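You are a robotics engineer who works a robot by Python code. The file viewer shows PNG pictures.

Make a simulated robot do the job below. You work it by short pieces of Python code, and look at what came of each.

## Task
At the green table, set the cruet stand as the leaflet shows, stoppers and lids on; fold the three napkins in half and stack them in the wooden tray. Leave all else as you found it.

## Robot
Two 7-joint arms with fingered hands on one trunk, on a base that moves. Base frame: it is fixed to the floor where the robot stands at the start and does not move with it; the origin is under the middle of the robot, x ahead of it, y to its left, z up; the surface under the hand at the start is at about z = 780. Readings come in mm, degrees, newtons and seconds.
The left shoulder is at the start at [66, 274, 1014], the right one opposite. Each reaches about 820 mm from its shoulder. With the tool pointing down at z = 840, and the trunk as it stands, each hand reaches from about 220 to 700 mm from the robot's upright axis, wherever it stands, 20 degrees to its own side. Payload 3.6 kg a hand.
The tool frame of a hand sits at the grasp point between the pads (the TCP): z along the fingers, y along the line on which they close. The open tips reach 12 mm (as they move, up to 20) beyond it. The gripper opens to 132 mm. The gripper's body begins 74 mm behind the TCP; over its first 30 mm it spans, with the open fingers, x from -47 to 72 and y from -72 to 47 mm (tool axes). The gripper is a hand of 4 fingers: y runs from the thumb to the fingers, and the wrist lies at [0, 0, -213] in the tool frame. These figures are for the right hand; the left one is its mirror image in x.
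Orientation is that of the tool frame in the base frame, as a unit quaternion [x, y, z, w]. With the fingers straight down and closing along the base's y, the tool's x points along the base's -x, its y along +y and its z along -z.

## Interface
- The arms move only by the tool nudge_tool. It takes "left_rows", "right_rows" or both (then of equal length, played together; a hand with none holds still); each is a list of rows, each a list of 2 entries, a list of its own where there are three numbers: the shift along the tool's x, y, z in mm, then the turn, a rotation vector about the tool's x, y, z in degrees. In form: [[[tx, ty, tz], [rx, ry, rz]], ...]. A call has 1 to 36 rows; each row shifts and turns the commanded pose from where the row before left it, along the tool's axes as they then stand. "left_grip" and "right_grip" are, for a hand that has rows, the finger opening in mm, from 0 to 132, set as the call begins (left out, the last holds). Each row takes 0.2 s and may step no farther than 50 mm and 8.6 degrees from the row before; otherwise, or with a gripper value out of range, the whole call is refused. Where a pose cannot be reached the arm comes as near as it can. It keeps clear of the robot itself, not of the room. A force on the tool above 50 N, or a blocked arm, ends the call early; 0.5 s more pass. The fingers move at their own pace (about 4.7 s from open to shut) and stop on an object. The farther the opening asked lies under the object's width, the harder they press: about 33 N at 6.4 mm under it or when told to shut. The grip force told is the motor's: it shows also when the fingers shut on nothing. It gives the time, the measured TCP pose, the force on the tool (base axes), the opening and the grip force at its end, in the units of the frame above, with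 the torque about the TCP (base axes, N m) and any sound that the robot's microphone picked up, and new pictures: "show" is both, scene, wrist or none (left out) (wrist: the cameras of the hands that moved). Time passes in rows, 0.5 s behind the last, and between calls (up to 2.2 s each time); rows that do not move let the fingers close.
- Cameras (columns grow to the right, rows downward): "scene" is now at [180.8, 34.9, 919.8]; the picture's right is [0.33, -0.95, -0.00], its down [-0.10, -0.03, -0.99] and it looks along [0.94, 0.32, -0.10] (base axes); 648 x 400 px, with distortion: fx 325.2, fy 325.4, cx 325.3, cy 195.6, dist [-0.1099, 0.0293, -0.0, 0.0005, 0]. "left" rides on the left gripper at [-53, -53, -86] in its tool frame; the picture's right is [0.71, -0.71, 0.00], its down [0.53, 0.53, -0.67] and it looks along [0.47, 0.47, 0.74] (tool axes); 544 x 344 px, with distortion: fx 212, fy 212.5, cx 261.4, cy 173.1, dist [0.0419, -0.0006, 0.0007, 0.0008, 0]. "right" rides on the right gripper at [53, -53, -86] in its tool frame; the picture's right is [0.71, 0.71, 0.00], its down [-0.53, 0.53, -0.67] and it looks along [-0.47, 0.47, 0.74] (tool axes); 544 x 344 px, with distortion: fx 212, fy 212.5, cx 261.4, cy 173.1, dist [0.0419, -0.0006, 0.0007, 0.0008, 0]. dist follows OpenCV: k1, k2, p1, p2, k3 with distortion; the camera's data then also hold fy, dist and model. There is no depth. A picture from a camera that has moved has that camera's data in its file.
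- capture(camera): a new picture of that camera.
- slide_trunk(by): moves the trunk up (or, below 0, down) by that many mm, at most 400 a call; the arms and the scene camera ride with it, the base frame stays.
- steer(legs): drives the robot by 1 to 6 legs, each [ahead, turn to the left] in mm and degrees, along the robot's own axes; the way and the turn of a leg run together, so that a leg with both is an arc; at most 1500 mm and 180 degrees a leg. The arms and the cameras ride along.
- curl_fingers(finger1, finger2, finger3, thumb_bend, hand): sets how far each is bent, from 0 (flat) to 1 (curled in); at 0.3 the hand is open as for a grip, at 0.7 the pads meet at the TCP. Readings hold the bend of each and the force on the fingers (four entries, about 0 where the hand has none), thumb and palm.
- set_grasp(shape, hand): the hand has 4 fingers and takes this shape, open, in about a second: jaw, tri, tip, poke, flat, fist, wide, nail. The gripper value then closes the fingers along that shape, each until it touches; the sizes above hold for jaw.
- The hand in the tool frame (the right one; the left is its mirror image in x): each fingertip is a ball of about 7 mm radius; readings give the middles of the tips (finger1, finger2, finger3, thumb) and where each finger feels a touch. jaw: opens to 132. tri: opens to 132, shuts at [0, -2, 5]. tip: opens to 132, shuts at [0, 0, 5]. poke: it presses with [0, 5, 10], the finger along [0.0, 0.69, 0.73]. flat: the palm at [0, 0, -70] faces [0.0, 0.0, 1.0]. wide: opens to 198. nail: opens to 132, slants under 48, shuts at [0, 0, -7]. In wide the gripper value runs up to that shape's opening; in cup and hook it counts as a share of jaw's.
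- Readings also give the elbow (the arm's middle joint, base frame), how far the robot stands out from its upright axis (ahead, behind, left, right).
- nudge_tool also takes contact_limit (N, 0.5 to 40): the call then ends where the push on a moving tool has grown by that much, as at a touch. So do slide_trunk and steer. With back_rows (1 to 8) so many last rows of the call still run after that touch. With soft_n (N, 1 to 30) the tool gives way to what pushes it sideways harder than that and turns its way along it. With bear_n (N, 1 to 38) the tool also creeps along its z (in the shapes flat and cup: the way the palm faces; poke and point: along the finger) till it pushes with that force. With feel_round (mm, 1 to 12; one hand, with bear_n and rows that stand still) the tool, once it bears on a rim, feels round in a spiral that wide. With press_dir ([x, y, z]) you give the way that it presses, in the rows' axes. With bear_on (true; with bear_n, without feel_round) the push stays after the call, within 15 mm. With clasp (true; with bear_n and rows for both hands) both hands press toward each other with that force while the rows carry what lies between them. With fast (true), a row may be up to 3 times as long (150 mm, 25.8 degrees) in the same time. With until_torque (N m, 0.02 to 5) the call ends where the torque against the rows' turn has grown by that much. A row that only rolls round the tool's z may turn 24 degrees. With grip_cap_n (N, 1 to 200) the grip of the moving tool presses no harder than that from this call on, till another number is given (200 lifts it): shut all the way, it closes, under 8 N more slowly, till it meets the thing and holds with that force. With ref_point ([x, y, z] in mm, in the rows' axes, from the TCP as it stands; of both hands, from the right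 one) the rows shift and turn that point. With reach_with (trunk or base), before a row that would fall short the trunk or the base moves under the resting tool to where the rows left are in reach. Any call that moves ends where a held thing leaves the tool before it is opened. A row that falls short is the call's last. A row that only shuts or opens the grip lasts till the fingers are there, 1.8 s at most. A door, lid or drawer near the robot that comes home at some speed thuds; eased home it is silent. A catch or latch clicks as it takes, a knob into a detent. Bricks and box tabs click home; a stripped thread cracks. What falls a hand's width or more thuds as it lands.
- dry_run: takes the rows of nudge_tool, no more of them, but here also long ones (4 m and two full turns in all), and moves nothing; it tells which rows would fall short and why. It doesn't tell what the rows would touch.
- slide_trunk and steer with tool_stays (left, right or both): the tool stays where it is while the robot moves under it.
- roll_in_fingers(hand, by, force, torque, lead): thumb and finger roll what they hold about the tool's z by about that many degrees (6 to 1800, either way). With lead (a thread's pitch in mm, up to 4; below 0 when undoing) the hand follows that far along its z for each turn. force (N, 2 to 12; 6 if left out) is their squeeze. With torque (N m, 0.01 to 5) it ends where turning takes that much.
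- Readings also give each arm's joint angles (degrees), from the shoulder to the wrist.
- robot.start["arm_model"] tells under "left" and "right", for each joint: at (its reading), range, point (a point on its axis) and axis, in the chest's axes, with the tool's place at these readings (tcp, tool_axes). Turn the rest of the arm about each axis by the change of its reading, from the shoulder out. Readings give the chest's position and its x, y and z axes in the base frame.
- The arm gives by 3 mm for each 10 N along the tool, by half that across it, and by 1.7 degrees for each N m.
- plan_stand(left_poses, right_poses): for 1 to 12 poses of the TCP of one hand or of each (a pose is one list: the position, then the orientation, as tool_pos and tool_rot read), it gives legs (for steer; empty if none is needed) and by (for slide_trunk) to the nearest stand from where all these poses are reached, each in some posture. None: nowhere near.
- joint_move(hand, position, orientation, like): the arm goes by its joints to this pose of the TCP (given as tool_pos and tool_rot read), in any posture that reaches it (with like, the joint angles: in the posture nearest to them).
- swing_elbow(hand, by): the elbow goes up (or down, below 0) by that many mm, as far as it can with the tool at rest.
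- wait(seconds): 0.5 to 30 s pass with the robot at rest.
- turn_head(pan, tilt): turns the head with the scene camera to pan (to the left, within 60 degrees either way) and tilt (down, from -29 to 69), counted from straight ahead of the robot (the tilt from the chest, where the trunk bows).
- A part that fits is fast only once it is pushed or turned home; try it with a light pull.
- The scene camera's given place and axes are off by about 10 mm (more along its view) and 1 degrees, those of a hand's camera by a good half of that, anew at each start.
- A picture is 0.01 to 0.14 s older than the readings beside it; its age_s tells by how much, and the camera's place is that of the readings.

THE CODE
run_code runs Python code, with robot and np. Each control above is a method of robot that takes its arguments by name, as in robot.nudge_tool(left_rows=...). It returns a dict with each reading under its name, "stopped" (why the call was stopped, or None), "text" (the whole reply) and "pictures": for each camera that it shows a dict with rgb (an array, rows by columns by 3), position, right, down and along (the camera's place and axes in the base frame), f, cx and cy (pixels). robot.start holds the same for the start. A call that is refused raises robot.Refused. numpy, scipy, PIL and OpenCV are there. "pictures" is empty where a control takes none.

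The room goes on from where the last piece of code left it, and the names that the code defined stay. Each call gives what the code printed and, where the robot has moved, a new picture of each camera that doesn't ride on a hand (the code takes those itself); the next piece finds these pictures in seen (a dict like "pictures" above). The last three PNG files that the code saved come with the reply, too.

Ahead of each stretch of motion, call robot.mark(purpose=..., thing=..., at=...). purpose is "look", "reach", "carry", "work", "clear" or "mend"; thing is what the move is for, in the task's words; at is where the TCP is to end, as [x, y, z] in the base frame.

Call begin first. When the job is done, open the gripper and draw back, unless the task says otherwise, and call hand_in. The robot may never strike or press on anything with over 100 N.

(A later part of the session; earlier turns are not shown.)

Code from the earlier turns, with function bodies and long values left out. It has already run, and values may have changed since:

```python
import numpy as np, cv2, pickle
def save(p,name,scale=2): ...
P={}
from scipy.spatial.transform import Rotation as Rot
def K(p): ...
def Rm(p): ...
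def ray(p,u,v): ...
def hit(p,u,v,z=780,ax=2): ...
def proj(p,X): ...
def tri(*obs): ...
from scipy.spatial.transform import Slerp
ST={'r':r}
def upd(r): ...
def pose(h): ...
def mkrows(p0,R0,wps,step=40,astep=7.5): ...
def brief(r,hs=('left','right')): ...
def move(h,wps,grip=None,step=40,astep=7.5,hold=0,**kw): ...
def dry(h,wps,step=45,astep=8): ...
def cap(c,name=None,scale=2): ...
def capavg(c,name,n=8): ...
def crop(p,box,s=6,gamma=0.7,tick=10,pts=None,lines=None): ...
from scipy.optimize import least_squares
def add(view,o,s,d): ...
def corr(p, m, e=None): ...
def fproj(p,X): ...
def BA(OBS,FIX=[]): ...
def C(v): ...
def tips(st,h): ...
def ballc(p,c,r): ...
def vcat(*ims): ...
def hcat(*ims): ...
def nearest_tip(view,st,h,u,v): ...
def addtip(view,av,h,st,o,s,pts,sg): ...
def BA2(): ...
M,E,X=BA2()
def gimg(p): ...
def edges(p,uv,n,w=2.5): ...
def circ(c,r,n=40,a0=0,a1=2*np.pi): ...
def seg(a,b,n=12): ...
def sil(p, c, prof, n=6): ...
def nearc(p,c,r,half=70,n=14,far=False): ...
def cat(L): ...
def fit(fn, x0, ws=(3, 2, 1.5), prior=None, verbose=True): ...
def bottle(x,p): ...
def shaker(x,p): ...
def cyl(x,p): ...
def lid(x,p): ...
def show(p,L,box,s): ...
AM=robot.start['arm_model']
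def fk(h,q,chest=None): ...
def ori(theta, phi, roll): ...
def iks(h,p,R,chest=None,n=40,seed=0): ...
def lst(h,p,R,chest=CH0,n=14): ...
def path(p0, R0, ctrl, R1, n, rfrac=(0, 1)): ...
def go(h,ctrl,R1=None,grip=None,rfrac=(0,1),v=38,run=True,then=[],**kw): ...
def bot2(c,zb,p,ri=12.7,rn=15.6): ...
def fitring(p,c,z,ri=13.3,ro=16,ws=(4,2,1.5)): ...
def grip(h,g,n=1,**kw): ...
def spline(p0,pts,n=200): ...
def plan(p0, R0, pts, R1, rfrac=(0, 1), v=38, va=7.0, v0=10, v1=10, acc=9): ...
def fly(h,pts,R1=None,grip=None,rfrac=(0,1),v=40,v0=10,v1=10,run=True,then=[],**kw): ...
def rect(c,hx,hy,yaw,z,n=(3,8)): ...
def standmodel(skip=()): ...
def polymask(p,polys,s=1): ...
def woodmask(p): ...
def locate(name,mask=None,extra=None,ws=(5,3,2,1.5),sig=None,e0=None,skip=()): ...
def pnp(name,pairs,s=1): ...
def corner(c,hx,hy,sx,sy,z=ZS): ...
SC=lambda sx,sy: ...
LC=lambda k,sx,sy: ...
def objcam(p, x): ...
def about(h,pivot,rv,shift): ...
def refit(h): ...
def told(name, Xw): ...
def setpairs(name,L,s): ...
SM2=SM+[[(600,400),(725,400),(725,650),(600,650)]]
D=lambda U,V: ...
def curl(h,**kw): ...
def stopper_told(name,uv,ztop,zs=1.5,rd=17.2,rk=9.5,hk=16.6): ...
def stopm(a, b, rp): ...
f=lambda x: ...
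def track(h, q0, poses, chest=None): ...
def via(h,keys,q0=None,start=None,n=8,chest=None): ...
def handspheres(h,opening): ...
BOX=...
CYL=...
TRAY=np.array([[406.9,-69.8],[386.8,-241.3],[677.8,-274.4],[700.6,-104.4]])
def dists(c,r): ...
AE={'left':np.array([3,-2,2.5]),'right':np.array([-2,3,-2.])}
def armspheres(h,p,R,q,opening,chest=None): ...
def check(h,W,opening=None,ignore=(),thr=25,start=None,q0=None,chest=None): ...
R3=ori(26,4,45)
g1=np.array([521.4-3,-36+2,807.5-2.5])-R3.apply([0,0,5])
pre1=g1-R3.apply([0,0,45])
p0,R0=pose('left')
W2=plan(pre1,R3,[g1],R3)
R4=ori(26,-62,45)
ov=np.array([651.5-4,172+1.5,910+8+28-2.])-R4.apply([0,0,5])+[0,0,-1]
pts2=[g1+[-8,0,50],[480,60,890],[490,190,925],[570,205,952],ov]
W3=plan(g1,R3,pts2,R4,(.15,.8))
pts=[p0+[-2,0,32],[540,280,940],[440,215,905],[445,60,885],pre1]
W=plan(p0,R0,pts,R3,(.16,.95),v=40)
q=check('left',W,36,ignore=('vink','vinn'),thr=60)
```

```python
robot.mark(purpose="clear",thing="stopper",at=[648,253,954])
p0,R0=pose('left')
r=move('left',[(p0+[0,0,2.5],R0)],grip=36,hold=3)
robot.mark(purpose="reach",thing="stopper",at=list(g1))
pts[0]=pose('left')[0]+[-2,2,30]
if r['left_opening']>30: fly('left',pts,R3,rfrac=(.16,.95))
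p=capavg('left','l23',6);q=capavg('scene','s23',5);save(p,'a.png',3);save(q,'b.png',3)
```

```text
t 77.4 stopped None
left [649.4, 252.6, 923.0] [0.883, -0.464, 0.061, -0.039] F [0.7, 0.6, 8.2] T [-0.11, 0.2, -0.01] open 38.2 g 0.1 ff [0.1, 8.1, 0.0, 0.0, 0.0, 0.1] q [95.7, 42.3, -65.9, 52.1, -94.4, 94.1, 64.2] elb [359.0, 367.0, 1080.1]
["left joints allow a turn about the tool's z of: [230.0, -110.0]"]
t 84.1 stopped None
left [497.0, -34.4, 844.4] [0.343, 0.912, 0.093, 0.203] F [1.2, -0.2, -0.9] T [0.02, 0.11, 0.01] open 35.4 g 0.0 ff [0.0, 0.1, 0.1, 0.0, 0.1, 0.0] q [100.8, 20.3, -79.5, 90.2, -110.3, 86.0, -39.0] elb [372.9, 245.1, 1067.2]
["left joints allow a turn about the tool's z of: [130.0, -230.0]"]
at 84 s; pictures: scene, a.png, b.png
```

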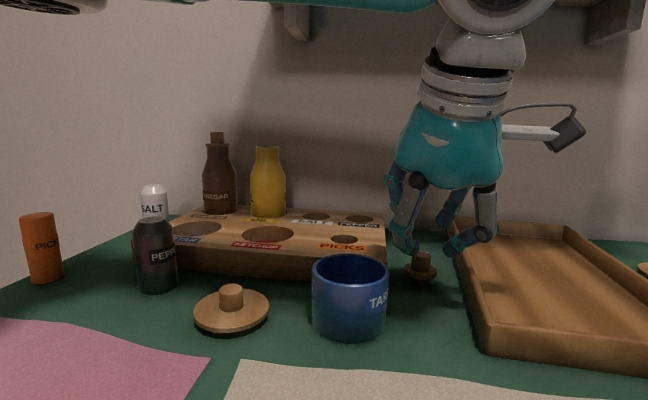

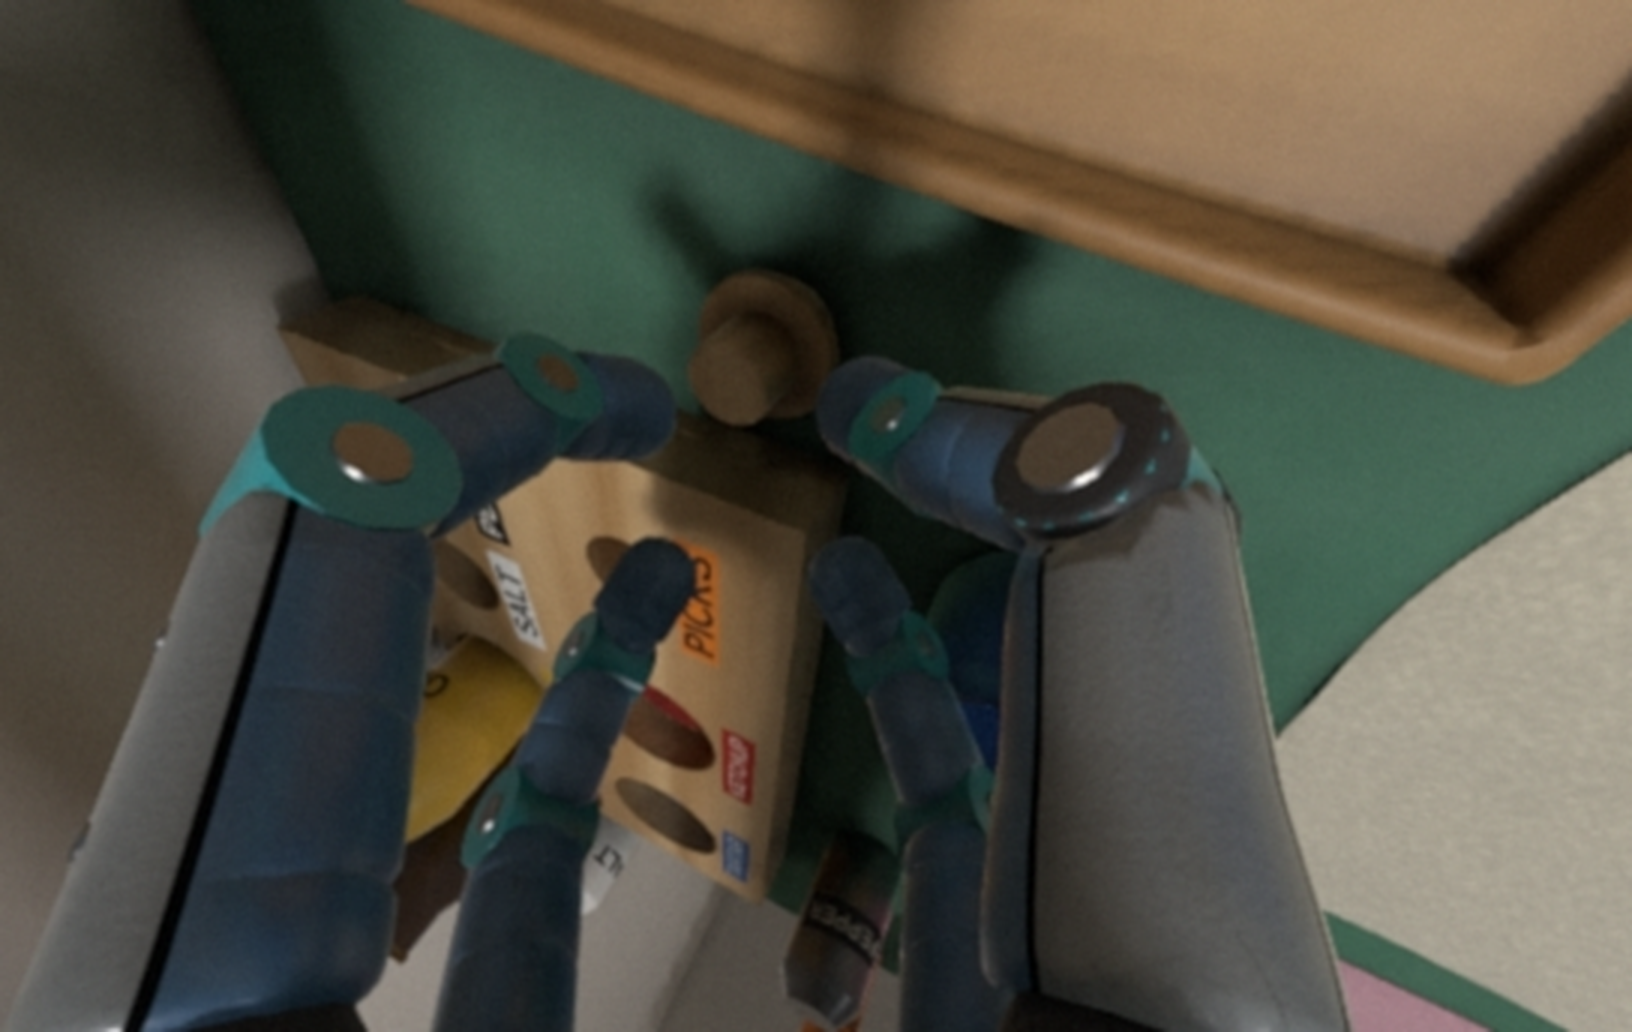

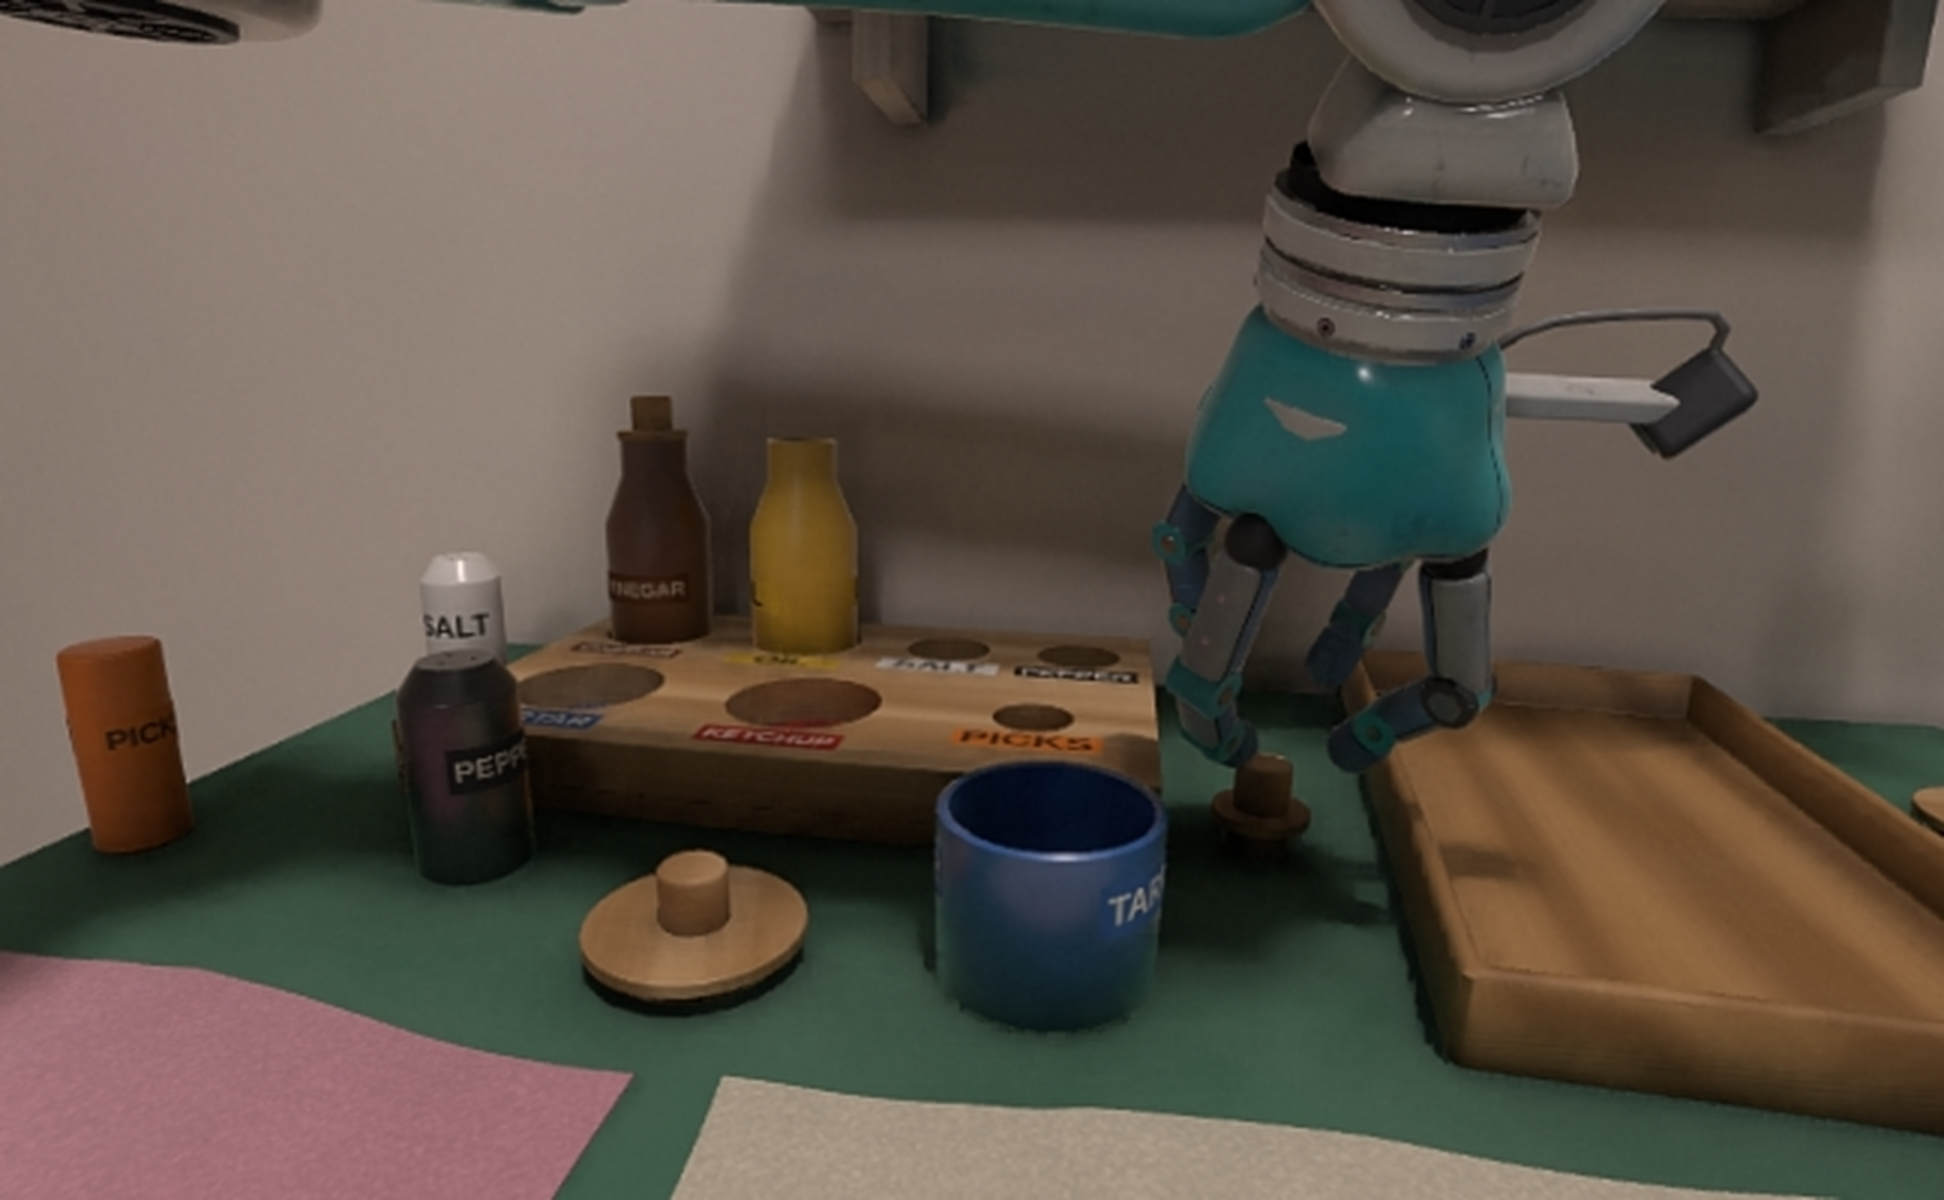

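```python
hs=locate('s23',polymask(P['s23'],SM2+[[(1140,300),(1520,300),(1520,790),(1140,790)]],3),ws=(2,1.5));hs.pop('mask')
e0=setpairs('l23',[(SC(1,-1),(278,327)),(SC(-1,-1),(802,530)),(SC(-1,1),(762,899)),(LC('I',-1,-1),(716,546)),(LC('I',-1,1),(719,665)),(LC('S',-1,1),(545,651)),(LC('S',1,-1),(487,550)),(LC('K',-1,-1),(755,739)),(LC('K',1,-1),(723,728)),(LC('K',-1,1),(753,805)),([521.4,-36,812.4],(735,380))],3);E['l23']=e0
t=told('l23',[521.4,-36,795.8]);print(t)
y,pt=stopper_told('l23',D(735,380),t[2]+16.6,1.)
show(pt,[lid(np.r_[y[:2],17.2,y[2],9.5,y[2]+16.6],pt)[0]],(210,70,300,160),10).save('b.png')
print([fproj(hs,c)[0] for c in tips(ST['r'],'left')+e0[:3]])
```

```text
fit [ 0.63  0.19 -1.37 -0.01 -0.13 -0.03] n 348 med 0.16
pnp [ 1.15 -1.66  6.17 -0.15  0.02 -0.21] [-1.13 -0.41  3.73 -0.82  0.09  3.92  0.23  1.97 -0.6  -1.41  0.69 -0.9   0.73 -1.04  0.36 -0.12  0.24 -2.88 -0.87 -1.37 -3.05  2.33]
[520.02 -33.79 789.86]
fit [516.58 -38.24 796.06] n 49 med 0.25
[array([441.87, 217.92]), array([406.78, 216.67]), array([411.12, 242.02]), array([448.82, 244.05])]
at 84 s; pictures: b.png
```

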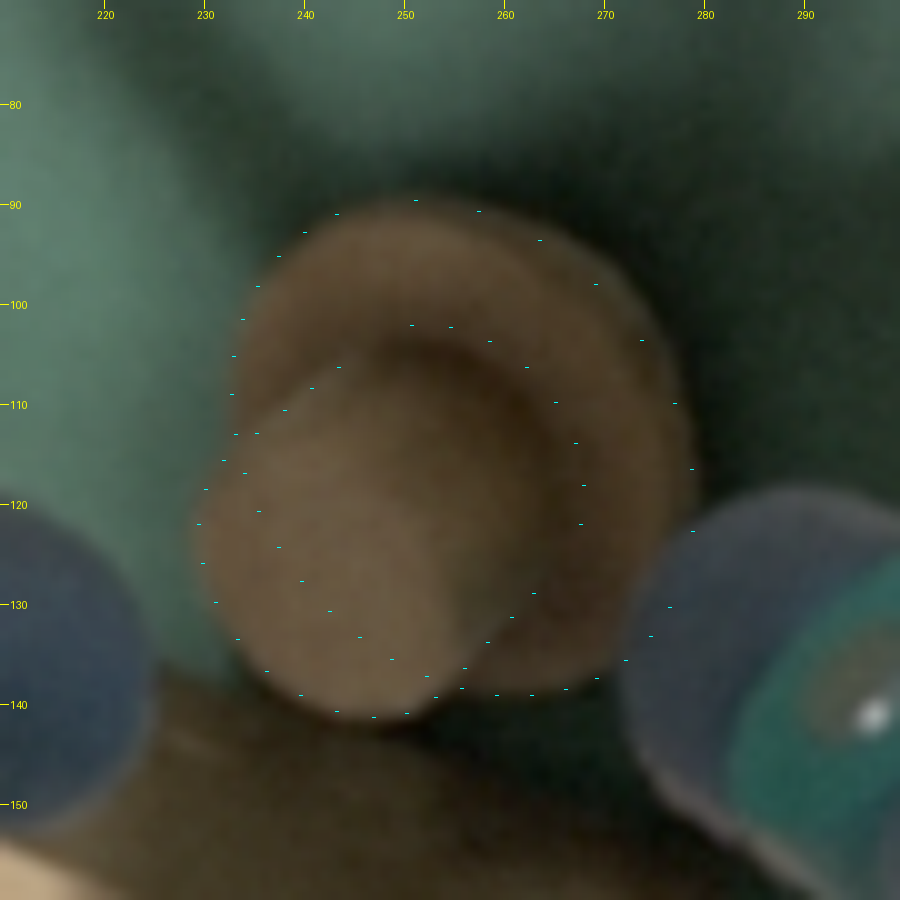

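```python
a=hit(pt,242.8,127.3,812.4-1.8);print(a)
g1=np.array([a[0],a[1],795.8-1.8+11.8])-R3.apply([0,0,5]);print(g1)
fly('left',[g1-R3.apply([0,0,20]),g1],R3,v=16,v1=5,contact_limit=6)
p=capavg('left','l24',4);q=capavg('scene','s24',4);hcat(crop(p,(150,80,350,250),5),crop(q,(370,200,480,300),8)).save('a.png')
```

```text
[517.71 -37.07 810.6 ]
[515.52 -37.22 810.29]
t 86.0 stopped None
left [515.5, -36.7, 810.0] [0.341, 0.912, 0.096, 0.207] F [1.7, -0.3, -0.7] T [0.04, 0.18, 0.03] open 35.4 g 0.0 ff [0.0, 0.0, 0.1, 0.1, 0.0, 0.0] q [98.1, 18.0, -82.2, 85.3, -113.5, 82.2, -40.7] elb [374.1, 237.8, 1046.9]
["left joints allow a turn about the tool's z of: [130.0, -240.0]"]
at 86 s; pictures: scene, a.png
```

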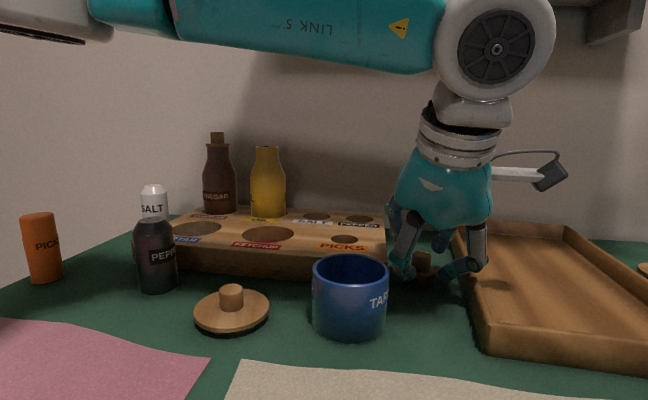

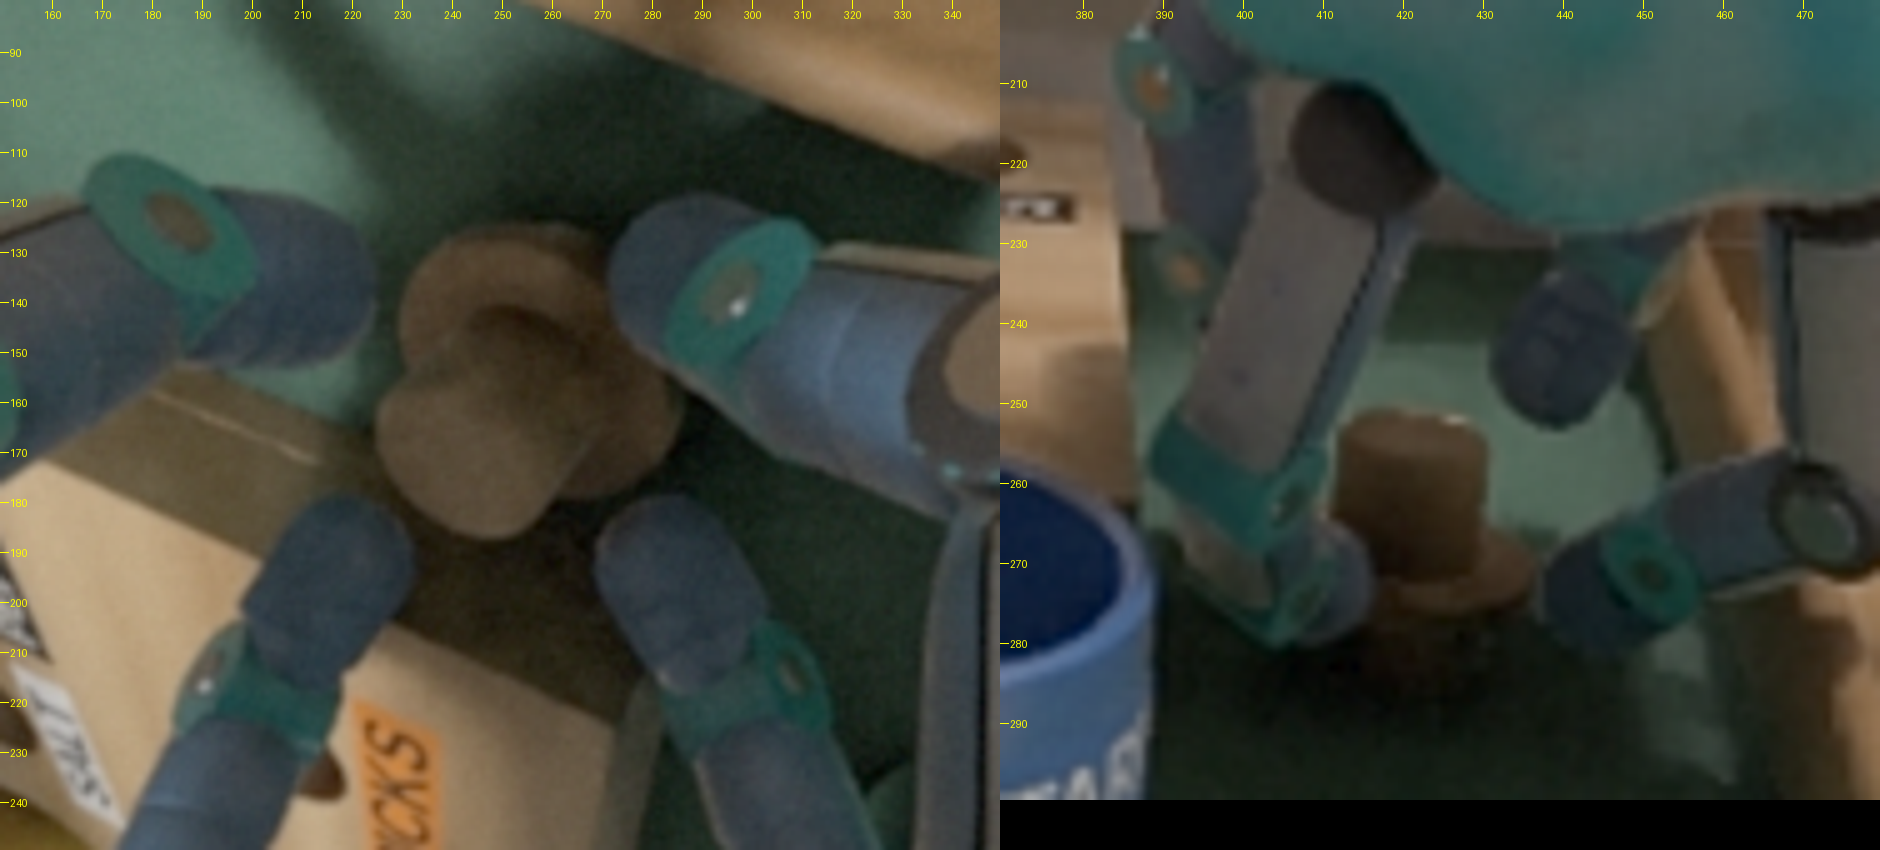

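```python
p0,R0=pose('left')
r=move('left',[(p0+[.5,2,0],R0)],grip=0,hold=5,grip_cap_n=6);print(r['left_fingertips'])
p=capavg('left','l25',4);q=capavg('scene','s25',4);hcat(crop(p,(150,80,350,250),5,gamma=.55),crop(q,(370,200,480,300),8,gamma=.55)).save('a.png')
```

```text
t 87.7 stopped None
left [515.7, -34.9, 811.2] [0.342, 0.912, 0.095, 0.207] F [1.2, -0.4, 0.3] T [0.02, 0.14, 0.02] open 10.9 g 4.5 ff [4.5, 4.8, 2.8, 0.1, 4.5, 0.0] q [98.1, 18.4, -82.2, 85.7, -113.5, 82.2, -40.7] elb [373.9, 240.0, 1046.9]
["left joints allow a turn about the tool's z of: [130.0, -240.0]"]
[[-17.0, 0.3, 6.0], [0.4, 18.1, 6.2], [10.0, -0.2, 5.0], [0.2, -9.7, 5.0]]
at 88 s; pictures: scene, a.png
```

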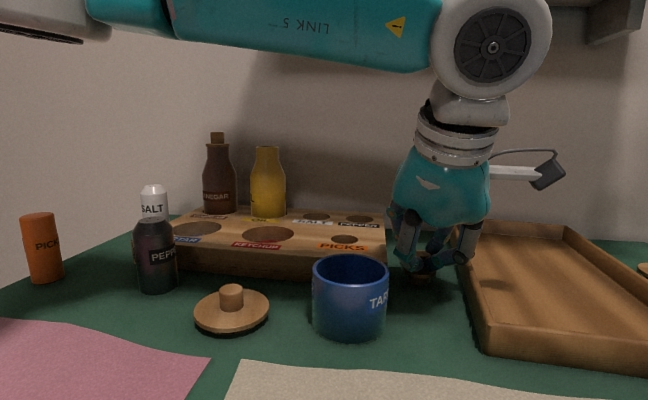

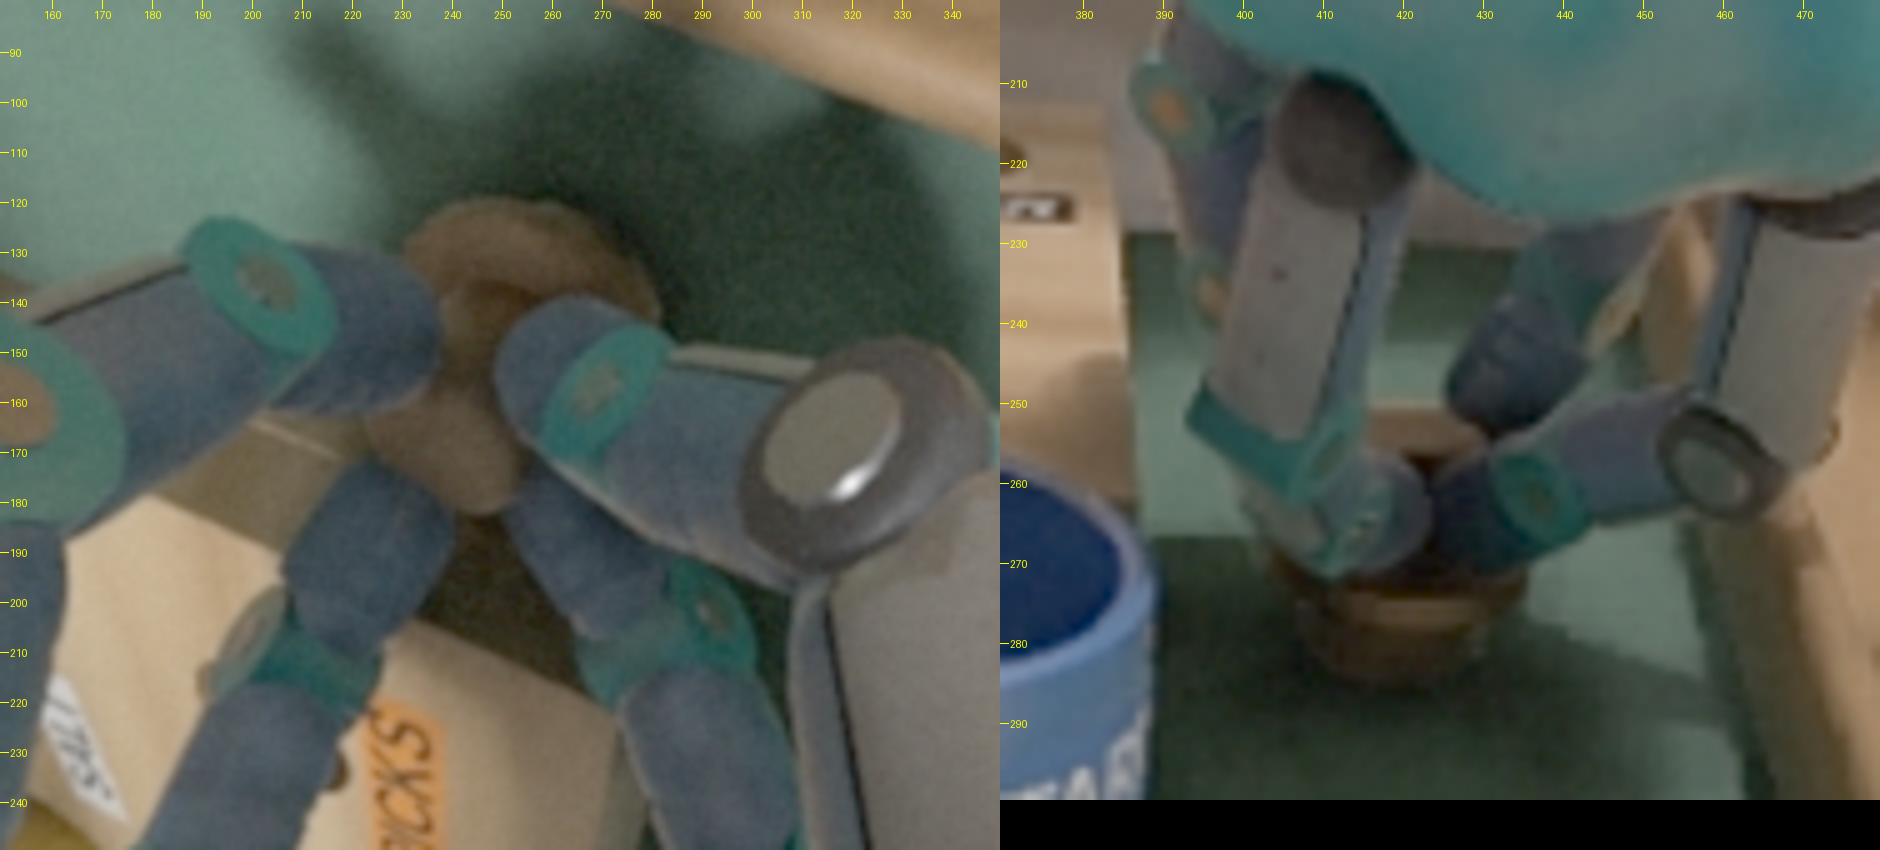

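```python
robot.mark(purpose="carry",thing="stopper",at=[646,177,927])
p0,R0=pose('left')
r=move('left',[(p0+[0,0,8],R0,4)]);print(r['left_fingertips'])
p=capavg('left','l25',4);q=capavg('scene','s25',4);hcat(crop(p,(150,80,350,250),5,gamma=.55),crop(q,(370,200,480,300),8,gamma=.55)).save('a.png')
```

```text
t 88.5 stopped None
left [515.9, -35.6, 819.0] [0.342, 0.912, 0.095, 0.207] F [1.7, -0.2, -1.0] T [0.03, 0.17, 0.02] open 10.7 g 5.8 ff [4.2, 4.9, 2.2, 0.0, 4.3, 0.0] q [98.8, 18.7, -81.6, 85.7, -112.8, 82.7, -41.1] elb [374.1, 241.0, 1052.0]
["left joints allow a turn about the tool's z of: [130.0, -240.0]"]
[[-13.8, 0.2, 4.7], [0.2, 14.3, 5.1], [9.4, 0.0, 2.6], [0.2, -8.4, 5.6]]
at 88 s; pictures: scene, a.png
```

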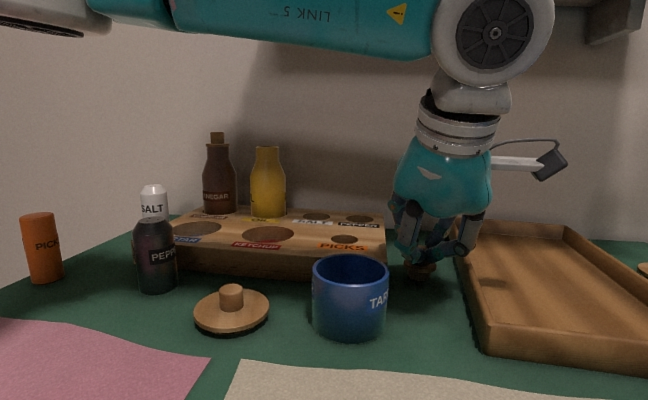

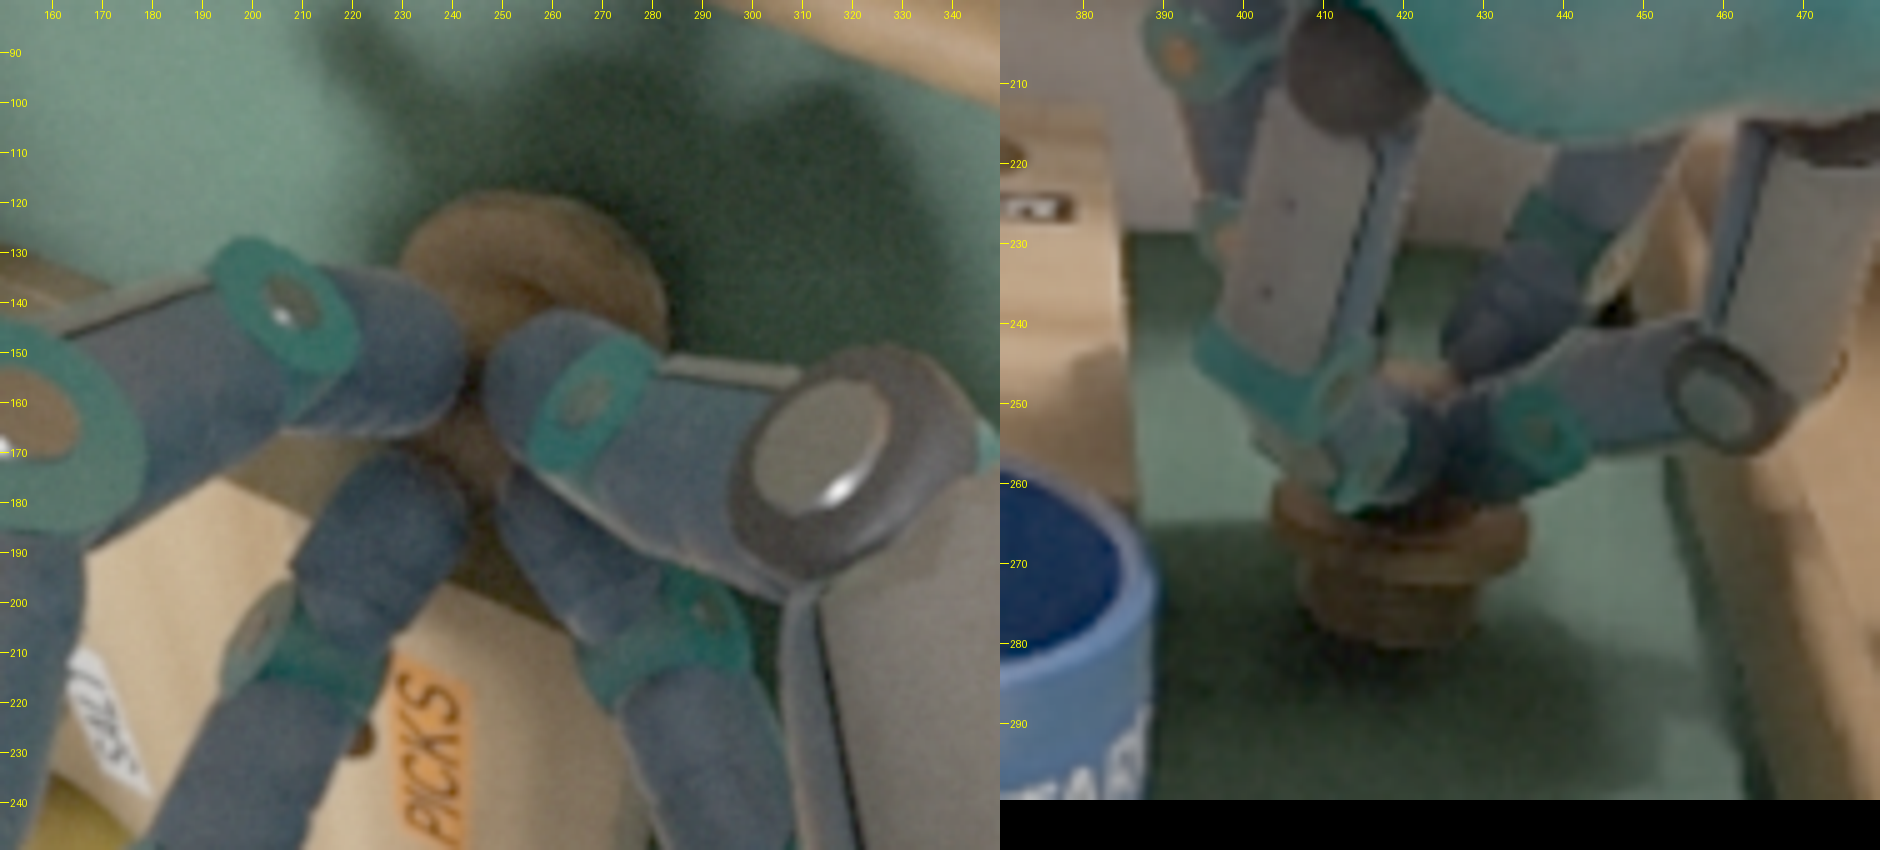

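```python
robot.mark(purpose="mend",thing="stopper",at=[519,-35,808])
p0,R0=pose('left')
r=move('left',[(p0+[0,0,-4],R0,2)])
R5=ori(19,4,45)
p0,R0=pose('left')
r=move('left',[(p0,R0),(p0,R0),(p0,R0),(np.array([519,-35.3,812]),R5,2)],grip=32,astep=3)
p=capavg('left','l26',6);q=capavg('scene','s26',6);hcat(crop(p,(150,80,350,250),5,gamma=.55),crop(q,(370,200,480,300),8,gamma=.55)).save('a.png')
```

```text
t 89.3 stopped None
left [516.4, -34.7, 814.9] [0.341, 0.912, 0.096, 0.207] F [1.5, 0.0, -1.0] T [0.0, 0.14, 0.0] open 10.3 g 5.4 ff [4.3, 5.0, 1.9, 0.1, 4.2, 0.1] q [98.4, 18.6, -81.9, 85.7, -113.1, 82.4, -41.0] elb [373.9, 241.1, 1048.9]
["left joints allow a turn about the tool's z of: [130.0, -240.0]"]
t 91.8 stopped None
left [519.1, -35.9, 812.0] [0.344, 0.924, 0.065, 0.152] F [1.2, -0.3, -0.3] T [0.03, 0.16, 0.02] open 33.1 g 0.0 ff [0.0, 0.0, 0.0, 0.1, 0.1, 0.0] q [97.4, 17.9, -79.3, 79.4, -106.3, 82.3, -47.9] elb [374.1, 239.0, 1044.0]
["left joints allow a turn about the tool's z of: [120.0, -250.0]"]
at 92 s; pictures: scene, a.png
```

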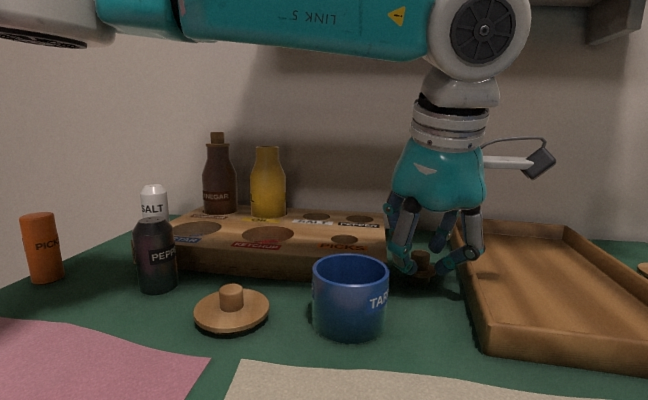

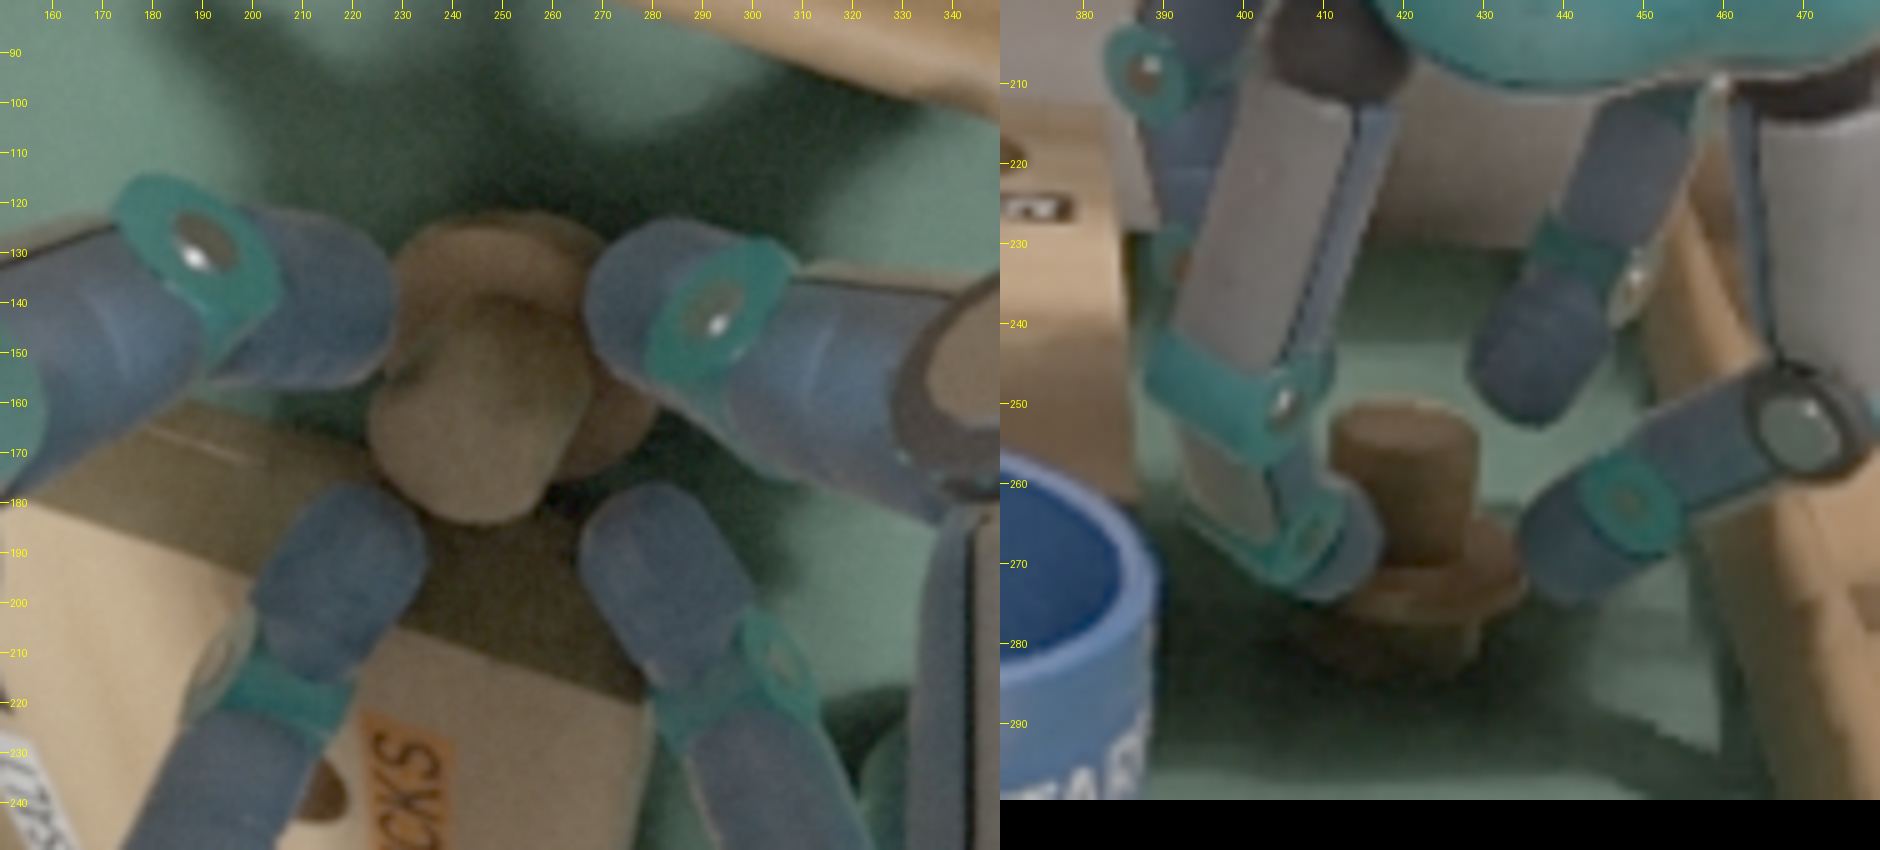

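```python
hs=locate('s26',polymask(P['s26'],SM2+[[(1140,300),(1520,300),(1520,850),(1140,850)]],3),ws=(2,1.5));hs.pop('mask')
T=tips(ST['r'],'left');pt=corr(P['l26'],M['left'])
def f(x):
    e=x[:3];k=np.r_[x[3:5],812.3]
    r=[(fproj(hs,T[i]+e)[0]-o)/.8 for i,o in((2,(409.7,267.3)),(3,(442.3,267.3)),(0,(436,245.3)))]
    r+=[(fproj(hs,k)[0]-[420,253])/.4,(fproj(pt,k-e)[0]-[243.3,168])/2.5,(e-[3,-1,2])/3]
    return np.concatenate(r)
s=least_squares(f,[3,0,2,523,-36]);print(s.x,s.fun);print(T+s.x[:3],(T+s.x[:3]).mean(0))
```

```text
fit [ 0.81  0.21 -1.3  -0.03 -0.12 -0.01] n 349 med 0.16
[ -0.49  -2.36   3.42 523.09 -34.87] [ 1.   -1.48 -1.04 -0.7  -1.    0.94  0.45  0.59 -1.58  2.12 -1.16 -0.45  0.47]
[[536.17 -52.38 816.48]
 [534.57 -20.24 815.72]
 [504.47 -23.4  805.19]
 [506.42 -54.45 805.77]] [520.41 -37.62 810.79]
at 92 s; pictures: none, as the robot has not moved
```

```python
p0,R0=pose('left')
r=move('left',[(p0+[2.3,2.2,-4.3],R0,2)],contact_limit=4)
r=grip('left',0,n=4,grip_cap_n=6)
p=capavg('left','l27',4);q=capavg('scene','s27',4);hcat(crop(p,(150,80,350,250),5,gamma=.55),crop(q,(370,200,480,300),8,gamma=.55)).save('a.png')
```

```text
t 92.9 stopped None
left [521.0, -33.4, 807.0] [0.345, 0.924, 0.066, 0.152] F [1.2, 0.1, -0.4] T [-0.02, 0.17, -0.01] open 33.1 g 0.0 ff [0.1, 0.1, 0.1, 0.0, 0.0, 0.0] q [96.9, 18.0, -79.7, 79.3, -106.7, 81.8, -48.2] elb [373.9, 240.0, 1041.1]
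["left joints allow a turn about the tool's z of: [120.0, -250.0]"]
t 94.8 stopped None
left [520.9, -33.6, 807.8] [0.345, 0.924, 0.066, 0.152] F [1.4, 0.2, 0.2] T [-0.03, 0.17, -0.01] open 18.8 g 4.9 ff [3.8, 4.0, 2.7, 0.0, 3.2, 0.0] q [96.9, 18.1, -79.6, 79.3, -106.7, 81.8, -48.2] elb [373.9, 240.0, 1041.1]
["left joints allow a turn about the tool's z of: [120.0, -250.0]"]
[[-14.6, -0.4, 4.9], [-0.1, 14.9, 4.5], [14.8, -0.2, 3.9], [0.1, -14.1, 5.0]] [0.66, 0.65, 0.66, 0.64]
at 95 s; pictures: scene, a.png
```

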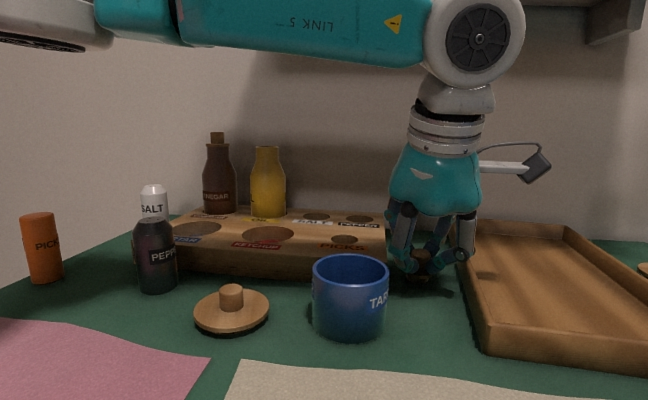

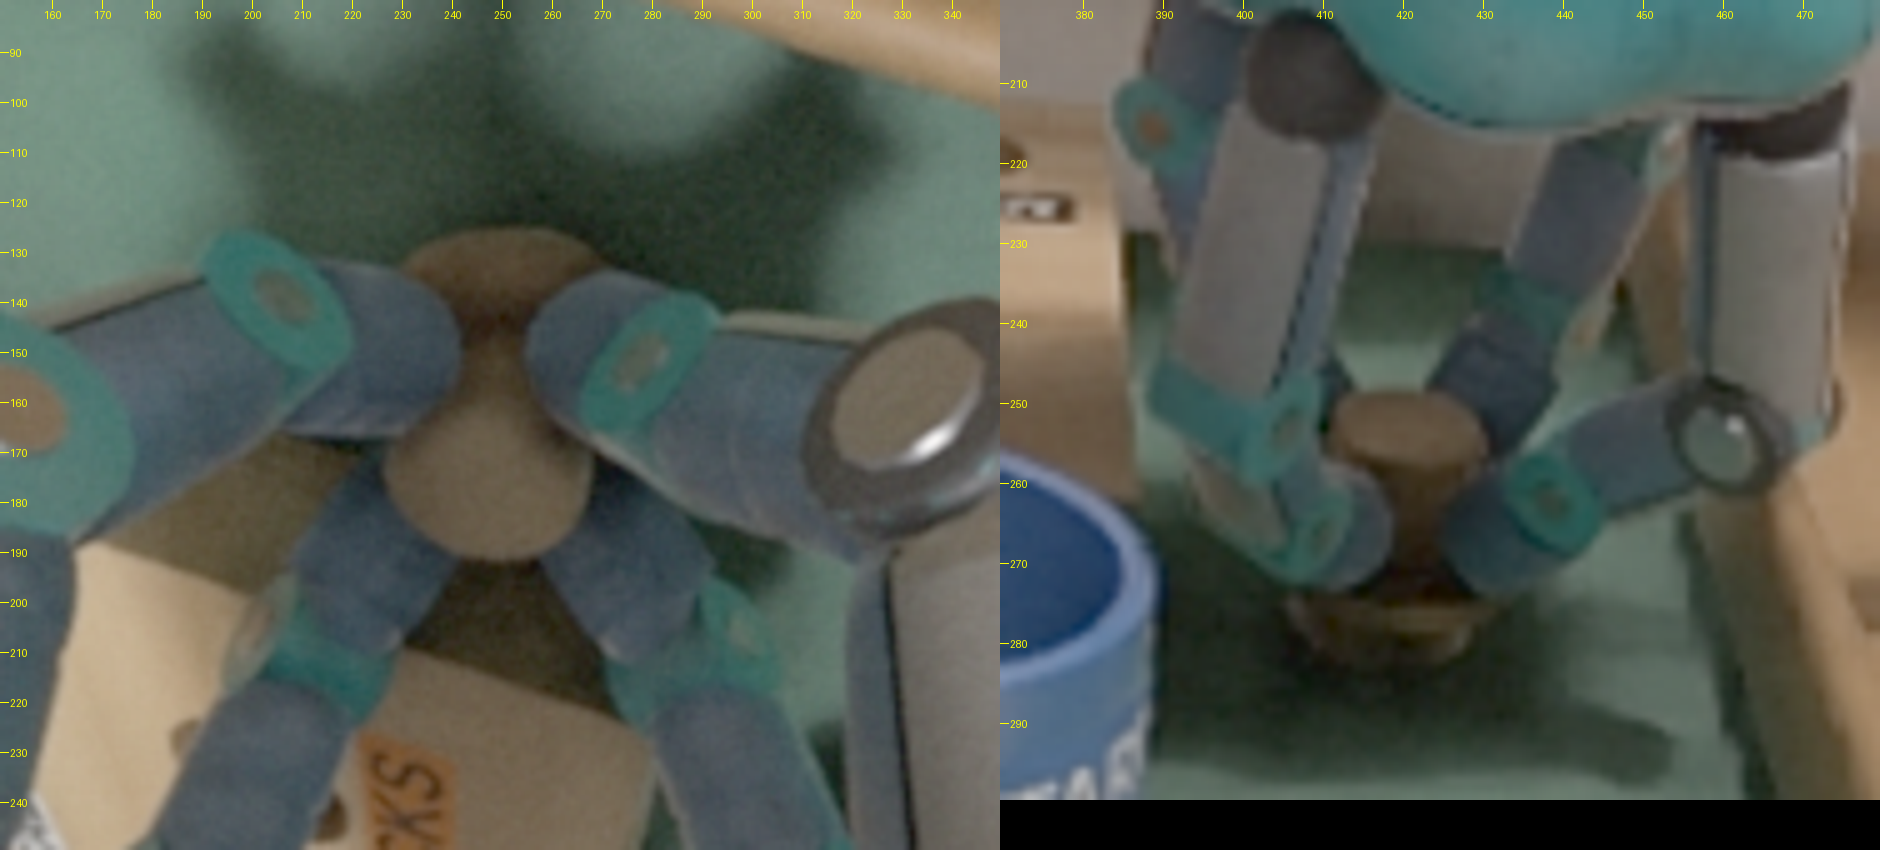

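```python
p0,R0=pose('left')
R4=ori(22,-66,45)
AE['left']=np.array([3.5,-1.5,2.5])
tipc=np.array([651.4,172.1,910+8+27.])-AE['left']+R4.apply([0,0,-1])*0
ov=tipc-R4.apply([0,0,4.5])+np.array([-0.4,0.91,0])*5
pts2=[p0+[-4,0,45],[470,60,890],[470,200,925],[555,225,955],[620,190,956],ov]
W3=plan(p0,R0,pts2,R4,(.12,.7),v1=6);q=check('left',W3,20,ignore=('st1',),thr=35)
check('left',[(ov-[0,0,18],R4)],34,ignore=('oiln',),q0=q,thr=35)
print(ov,robot.dry_run(left_rows=mkrows(p0,R0,W3,50,8.55))['text'])
```

```text
19 rows; ikerr 0.0 q [  95.   43.  -63.   54.  -78.   85. -169.] {'stand': (10.0, 'finger', 0), 'wall': (14.6, 'finger', 18), 'tray': (17.5, 'finger', 0), 'shelf': (17.6, 'body', 18), 'tar': (21.6, 'finger', 0), 'oiln': (23.3, 'finger', 18), 'table': (25.0, 'finger', 0), 'vink': (27.2, 'finger', 18), 'brL': (33.6, 'body', 18)}
1 rows; ikerr 0.0 q [  93.   44.  -64.   56.  -79.   83. -169.] {'wall': (12.1, 'finger', 0), 'vink': (13.0, 'finger', 0), 'vinn': (17.8, 'finger', 0), 'shelf': (17.9, 'wrist', 0)}
[645.21 179.69 946.67] every row is in reach
left fingertips at the last pose, as now bent (base frame): [[640.0, 165.0, 946.0], [659.0, 173.0, 946.0], [651.0, 192.0, 939.0], [633.0, 182.0, 939.0]]
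at 95 s; pictures: scene
```

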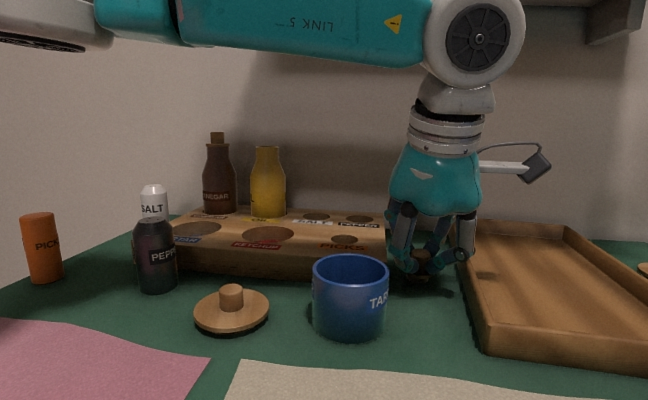

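```python
R4=ori(22,-64,45)
robot.mark(purpose="carry",thing="stopper",at=list(ov-[0,0,19]))
r=fly('left',pts2,R4,rfrac=(.12,.7),v1=6);print(r['left_fingertips'])
p=capavg('left','l28',8);q=capavg('scene','s28',6);save(p,'a.png',3);hcat(crop(p,(180,70,320,200),7),crop(q,(225,95,305,175),11)).save('b.png')
```

```text
t 99.1 stopped None
left [645.0, 179.2, 946.5] [0.799, 0.571, -0.031, 0.185] F [0.1, -0.5, -0.8] T [0.03, 0.02, 0.0] open 18.6 g 5.5 ff [5.3, 4.8, 3.5, 0.0, 3.8, 0.1] q [95.3, 43.8, -63.8, 55.7, -78.9, 84.1, -165.8] elb [356.0, 376.0, 1083.0]
["left joints allow a turn about the tool's z of: [0.0, -340.0]"]
[[-14.5, -0.2, 4.4], [0.0, 14.5, 5.2], [14.8, -0.2, 3.9], [0.1, -14.1, 5.0]]
at 99 s; pictures: scene, a.png, b.png
```

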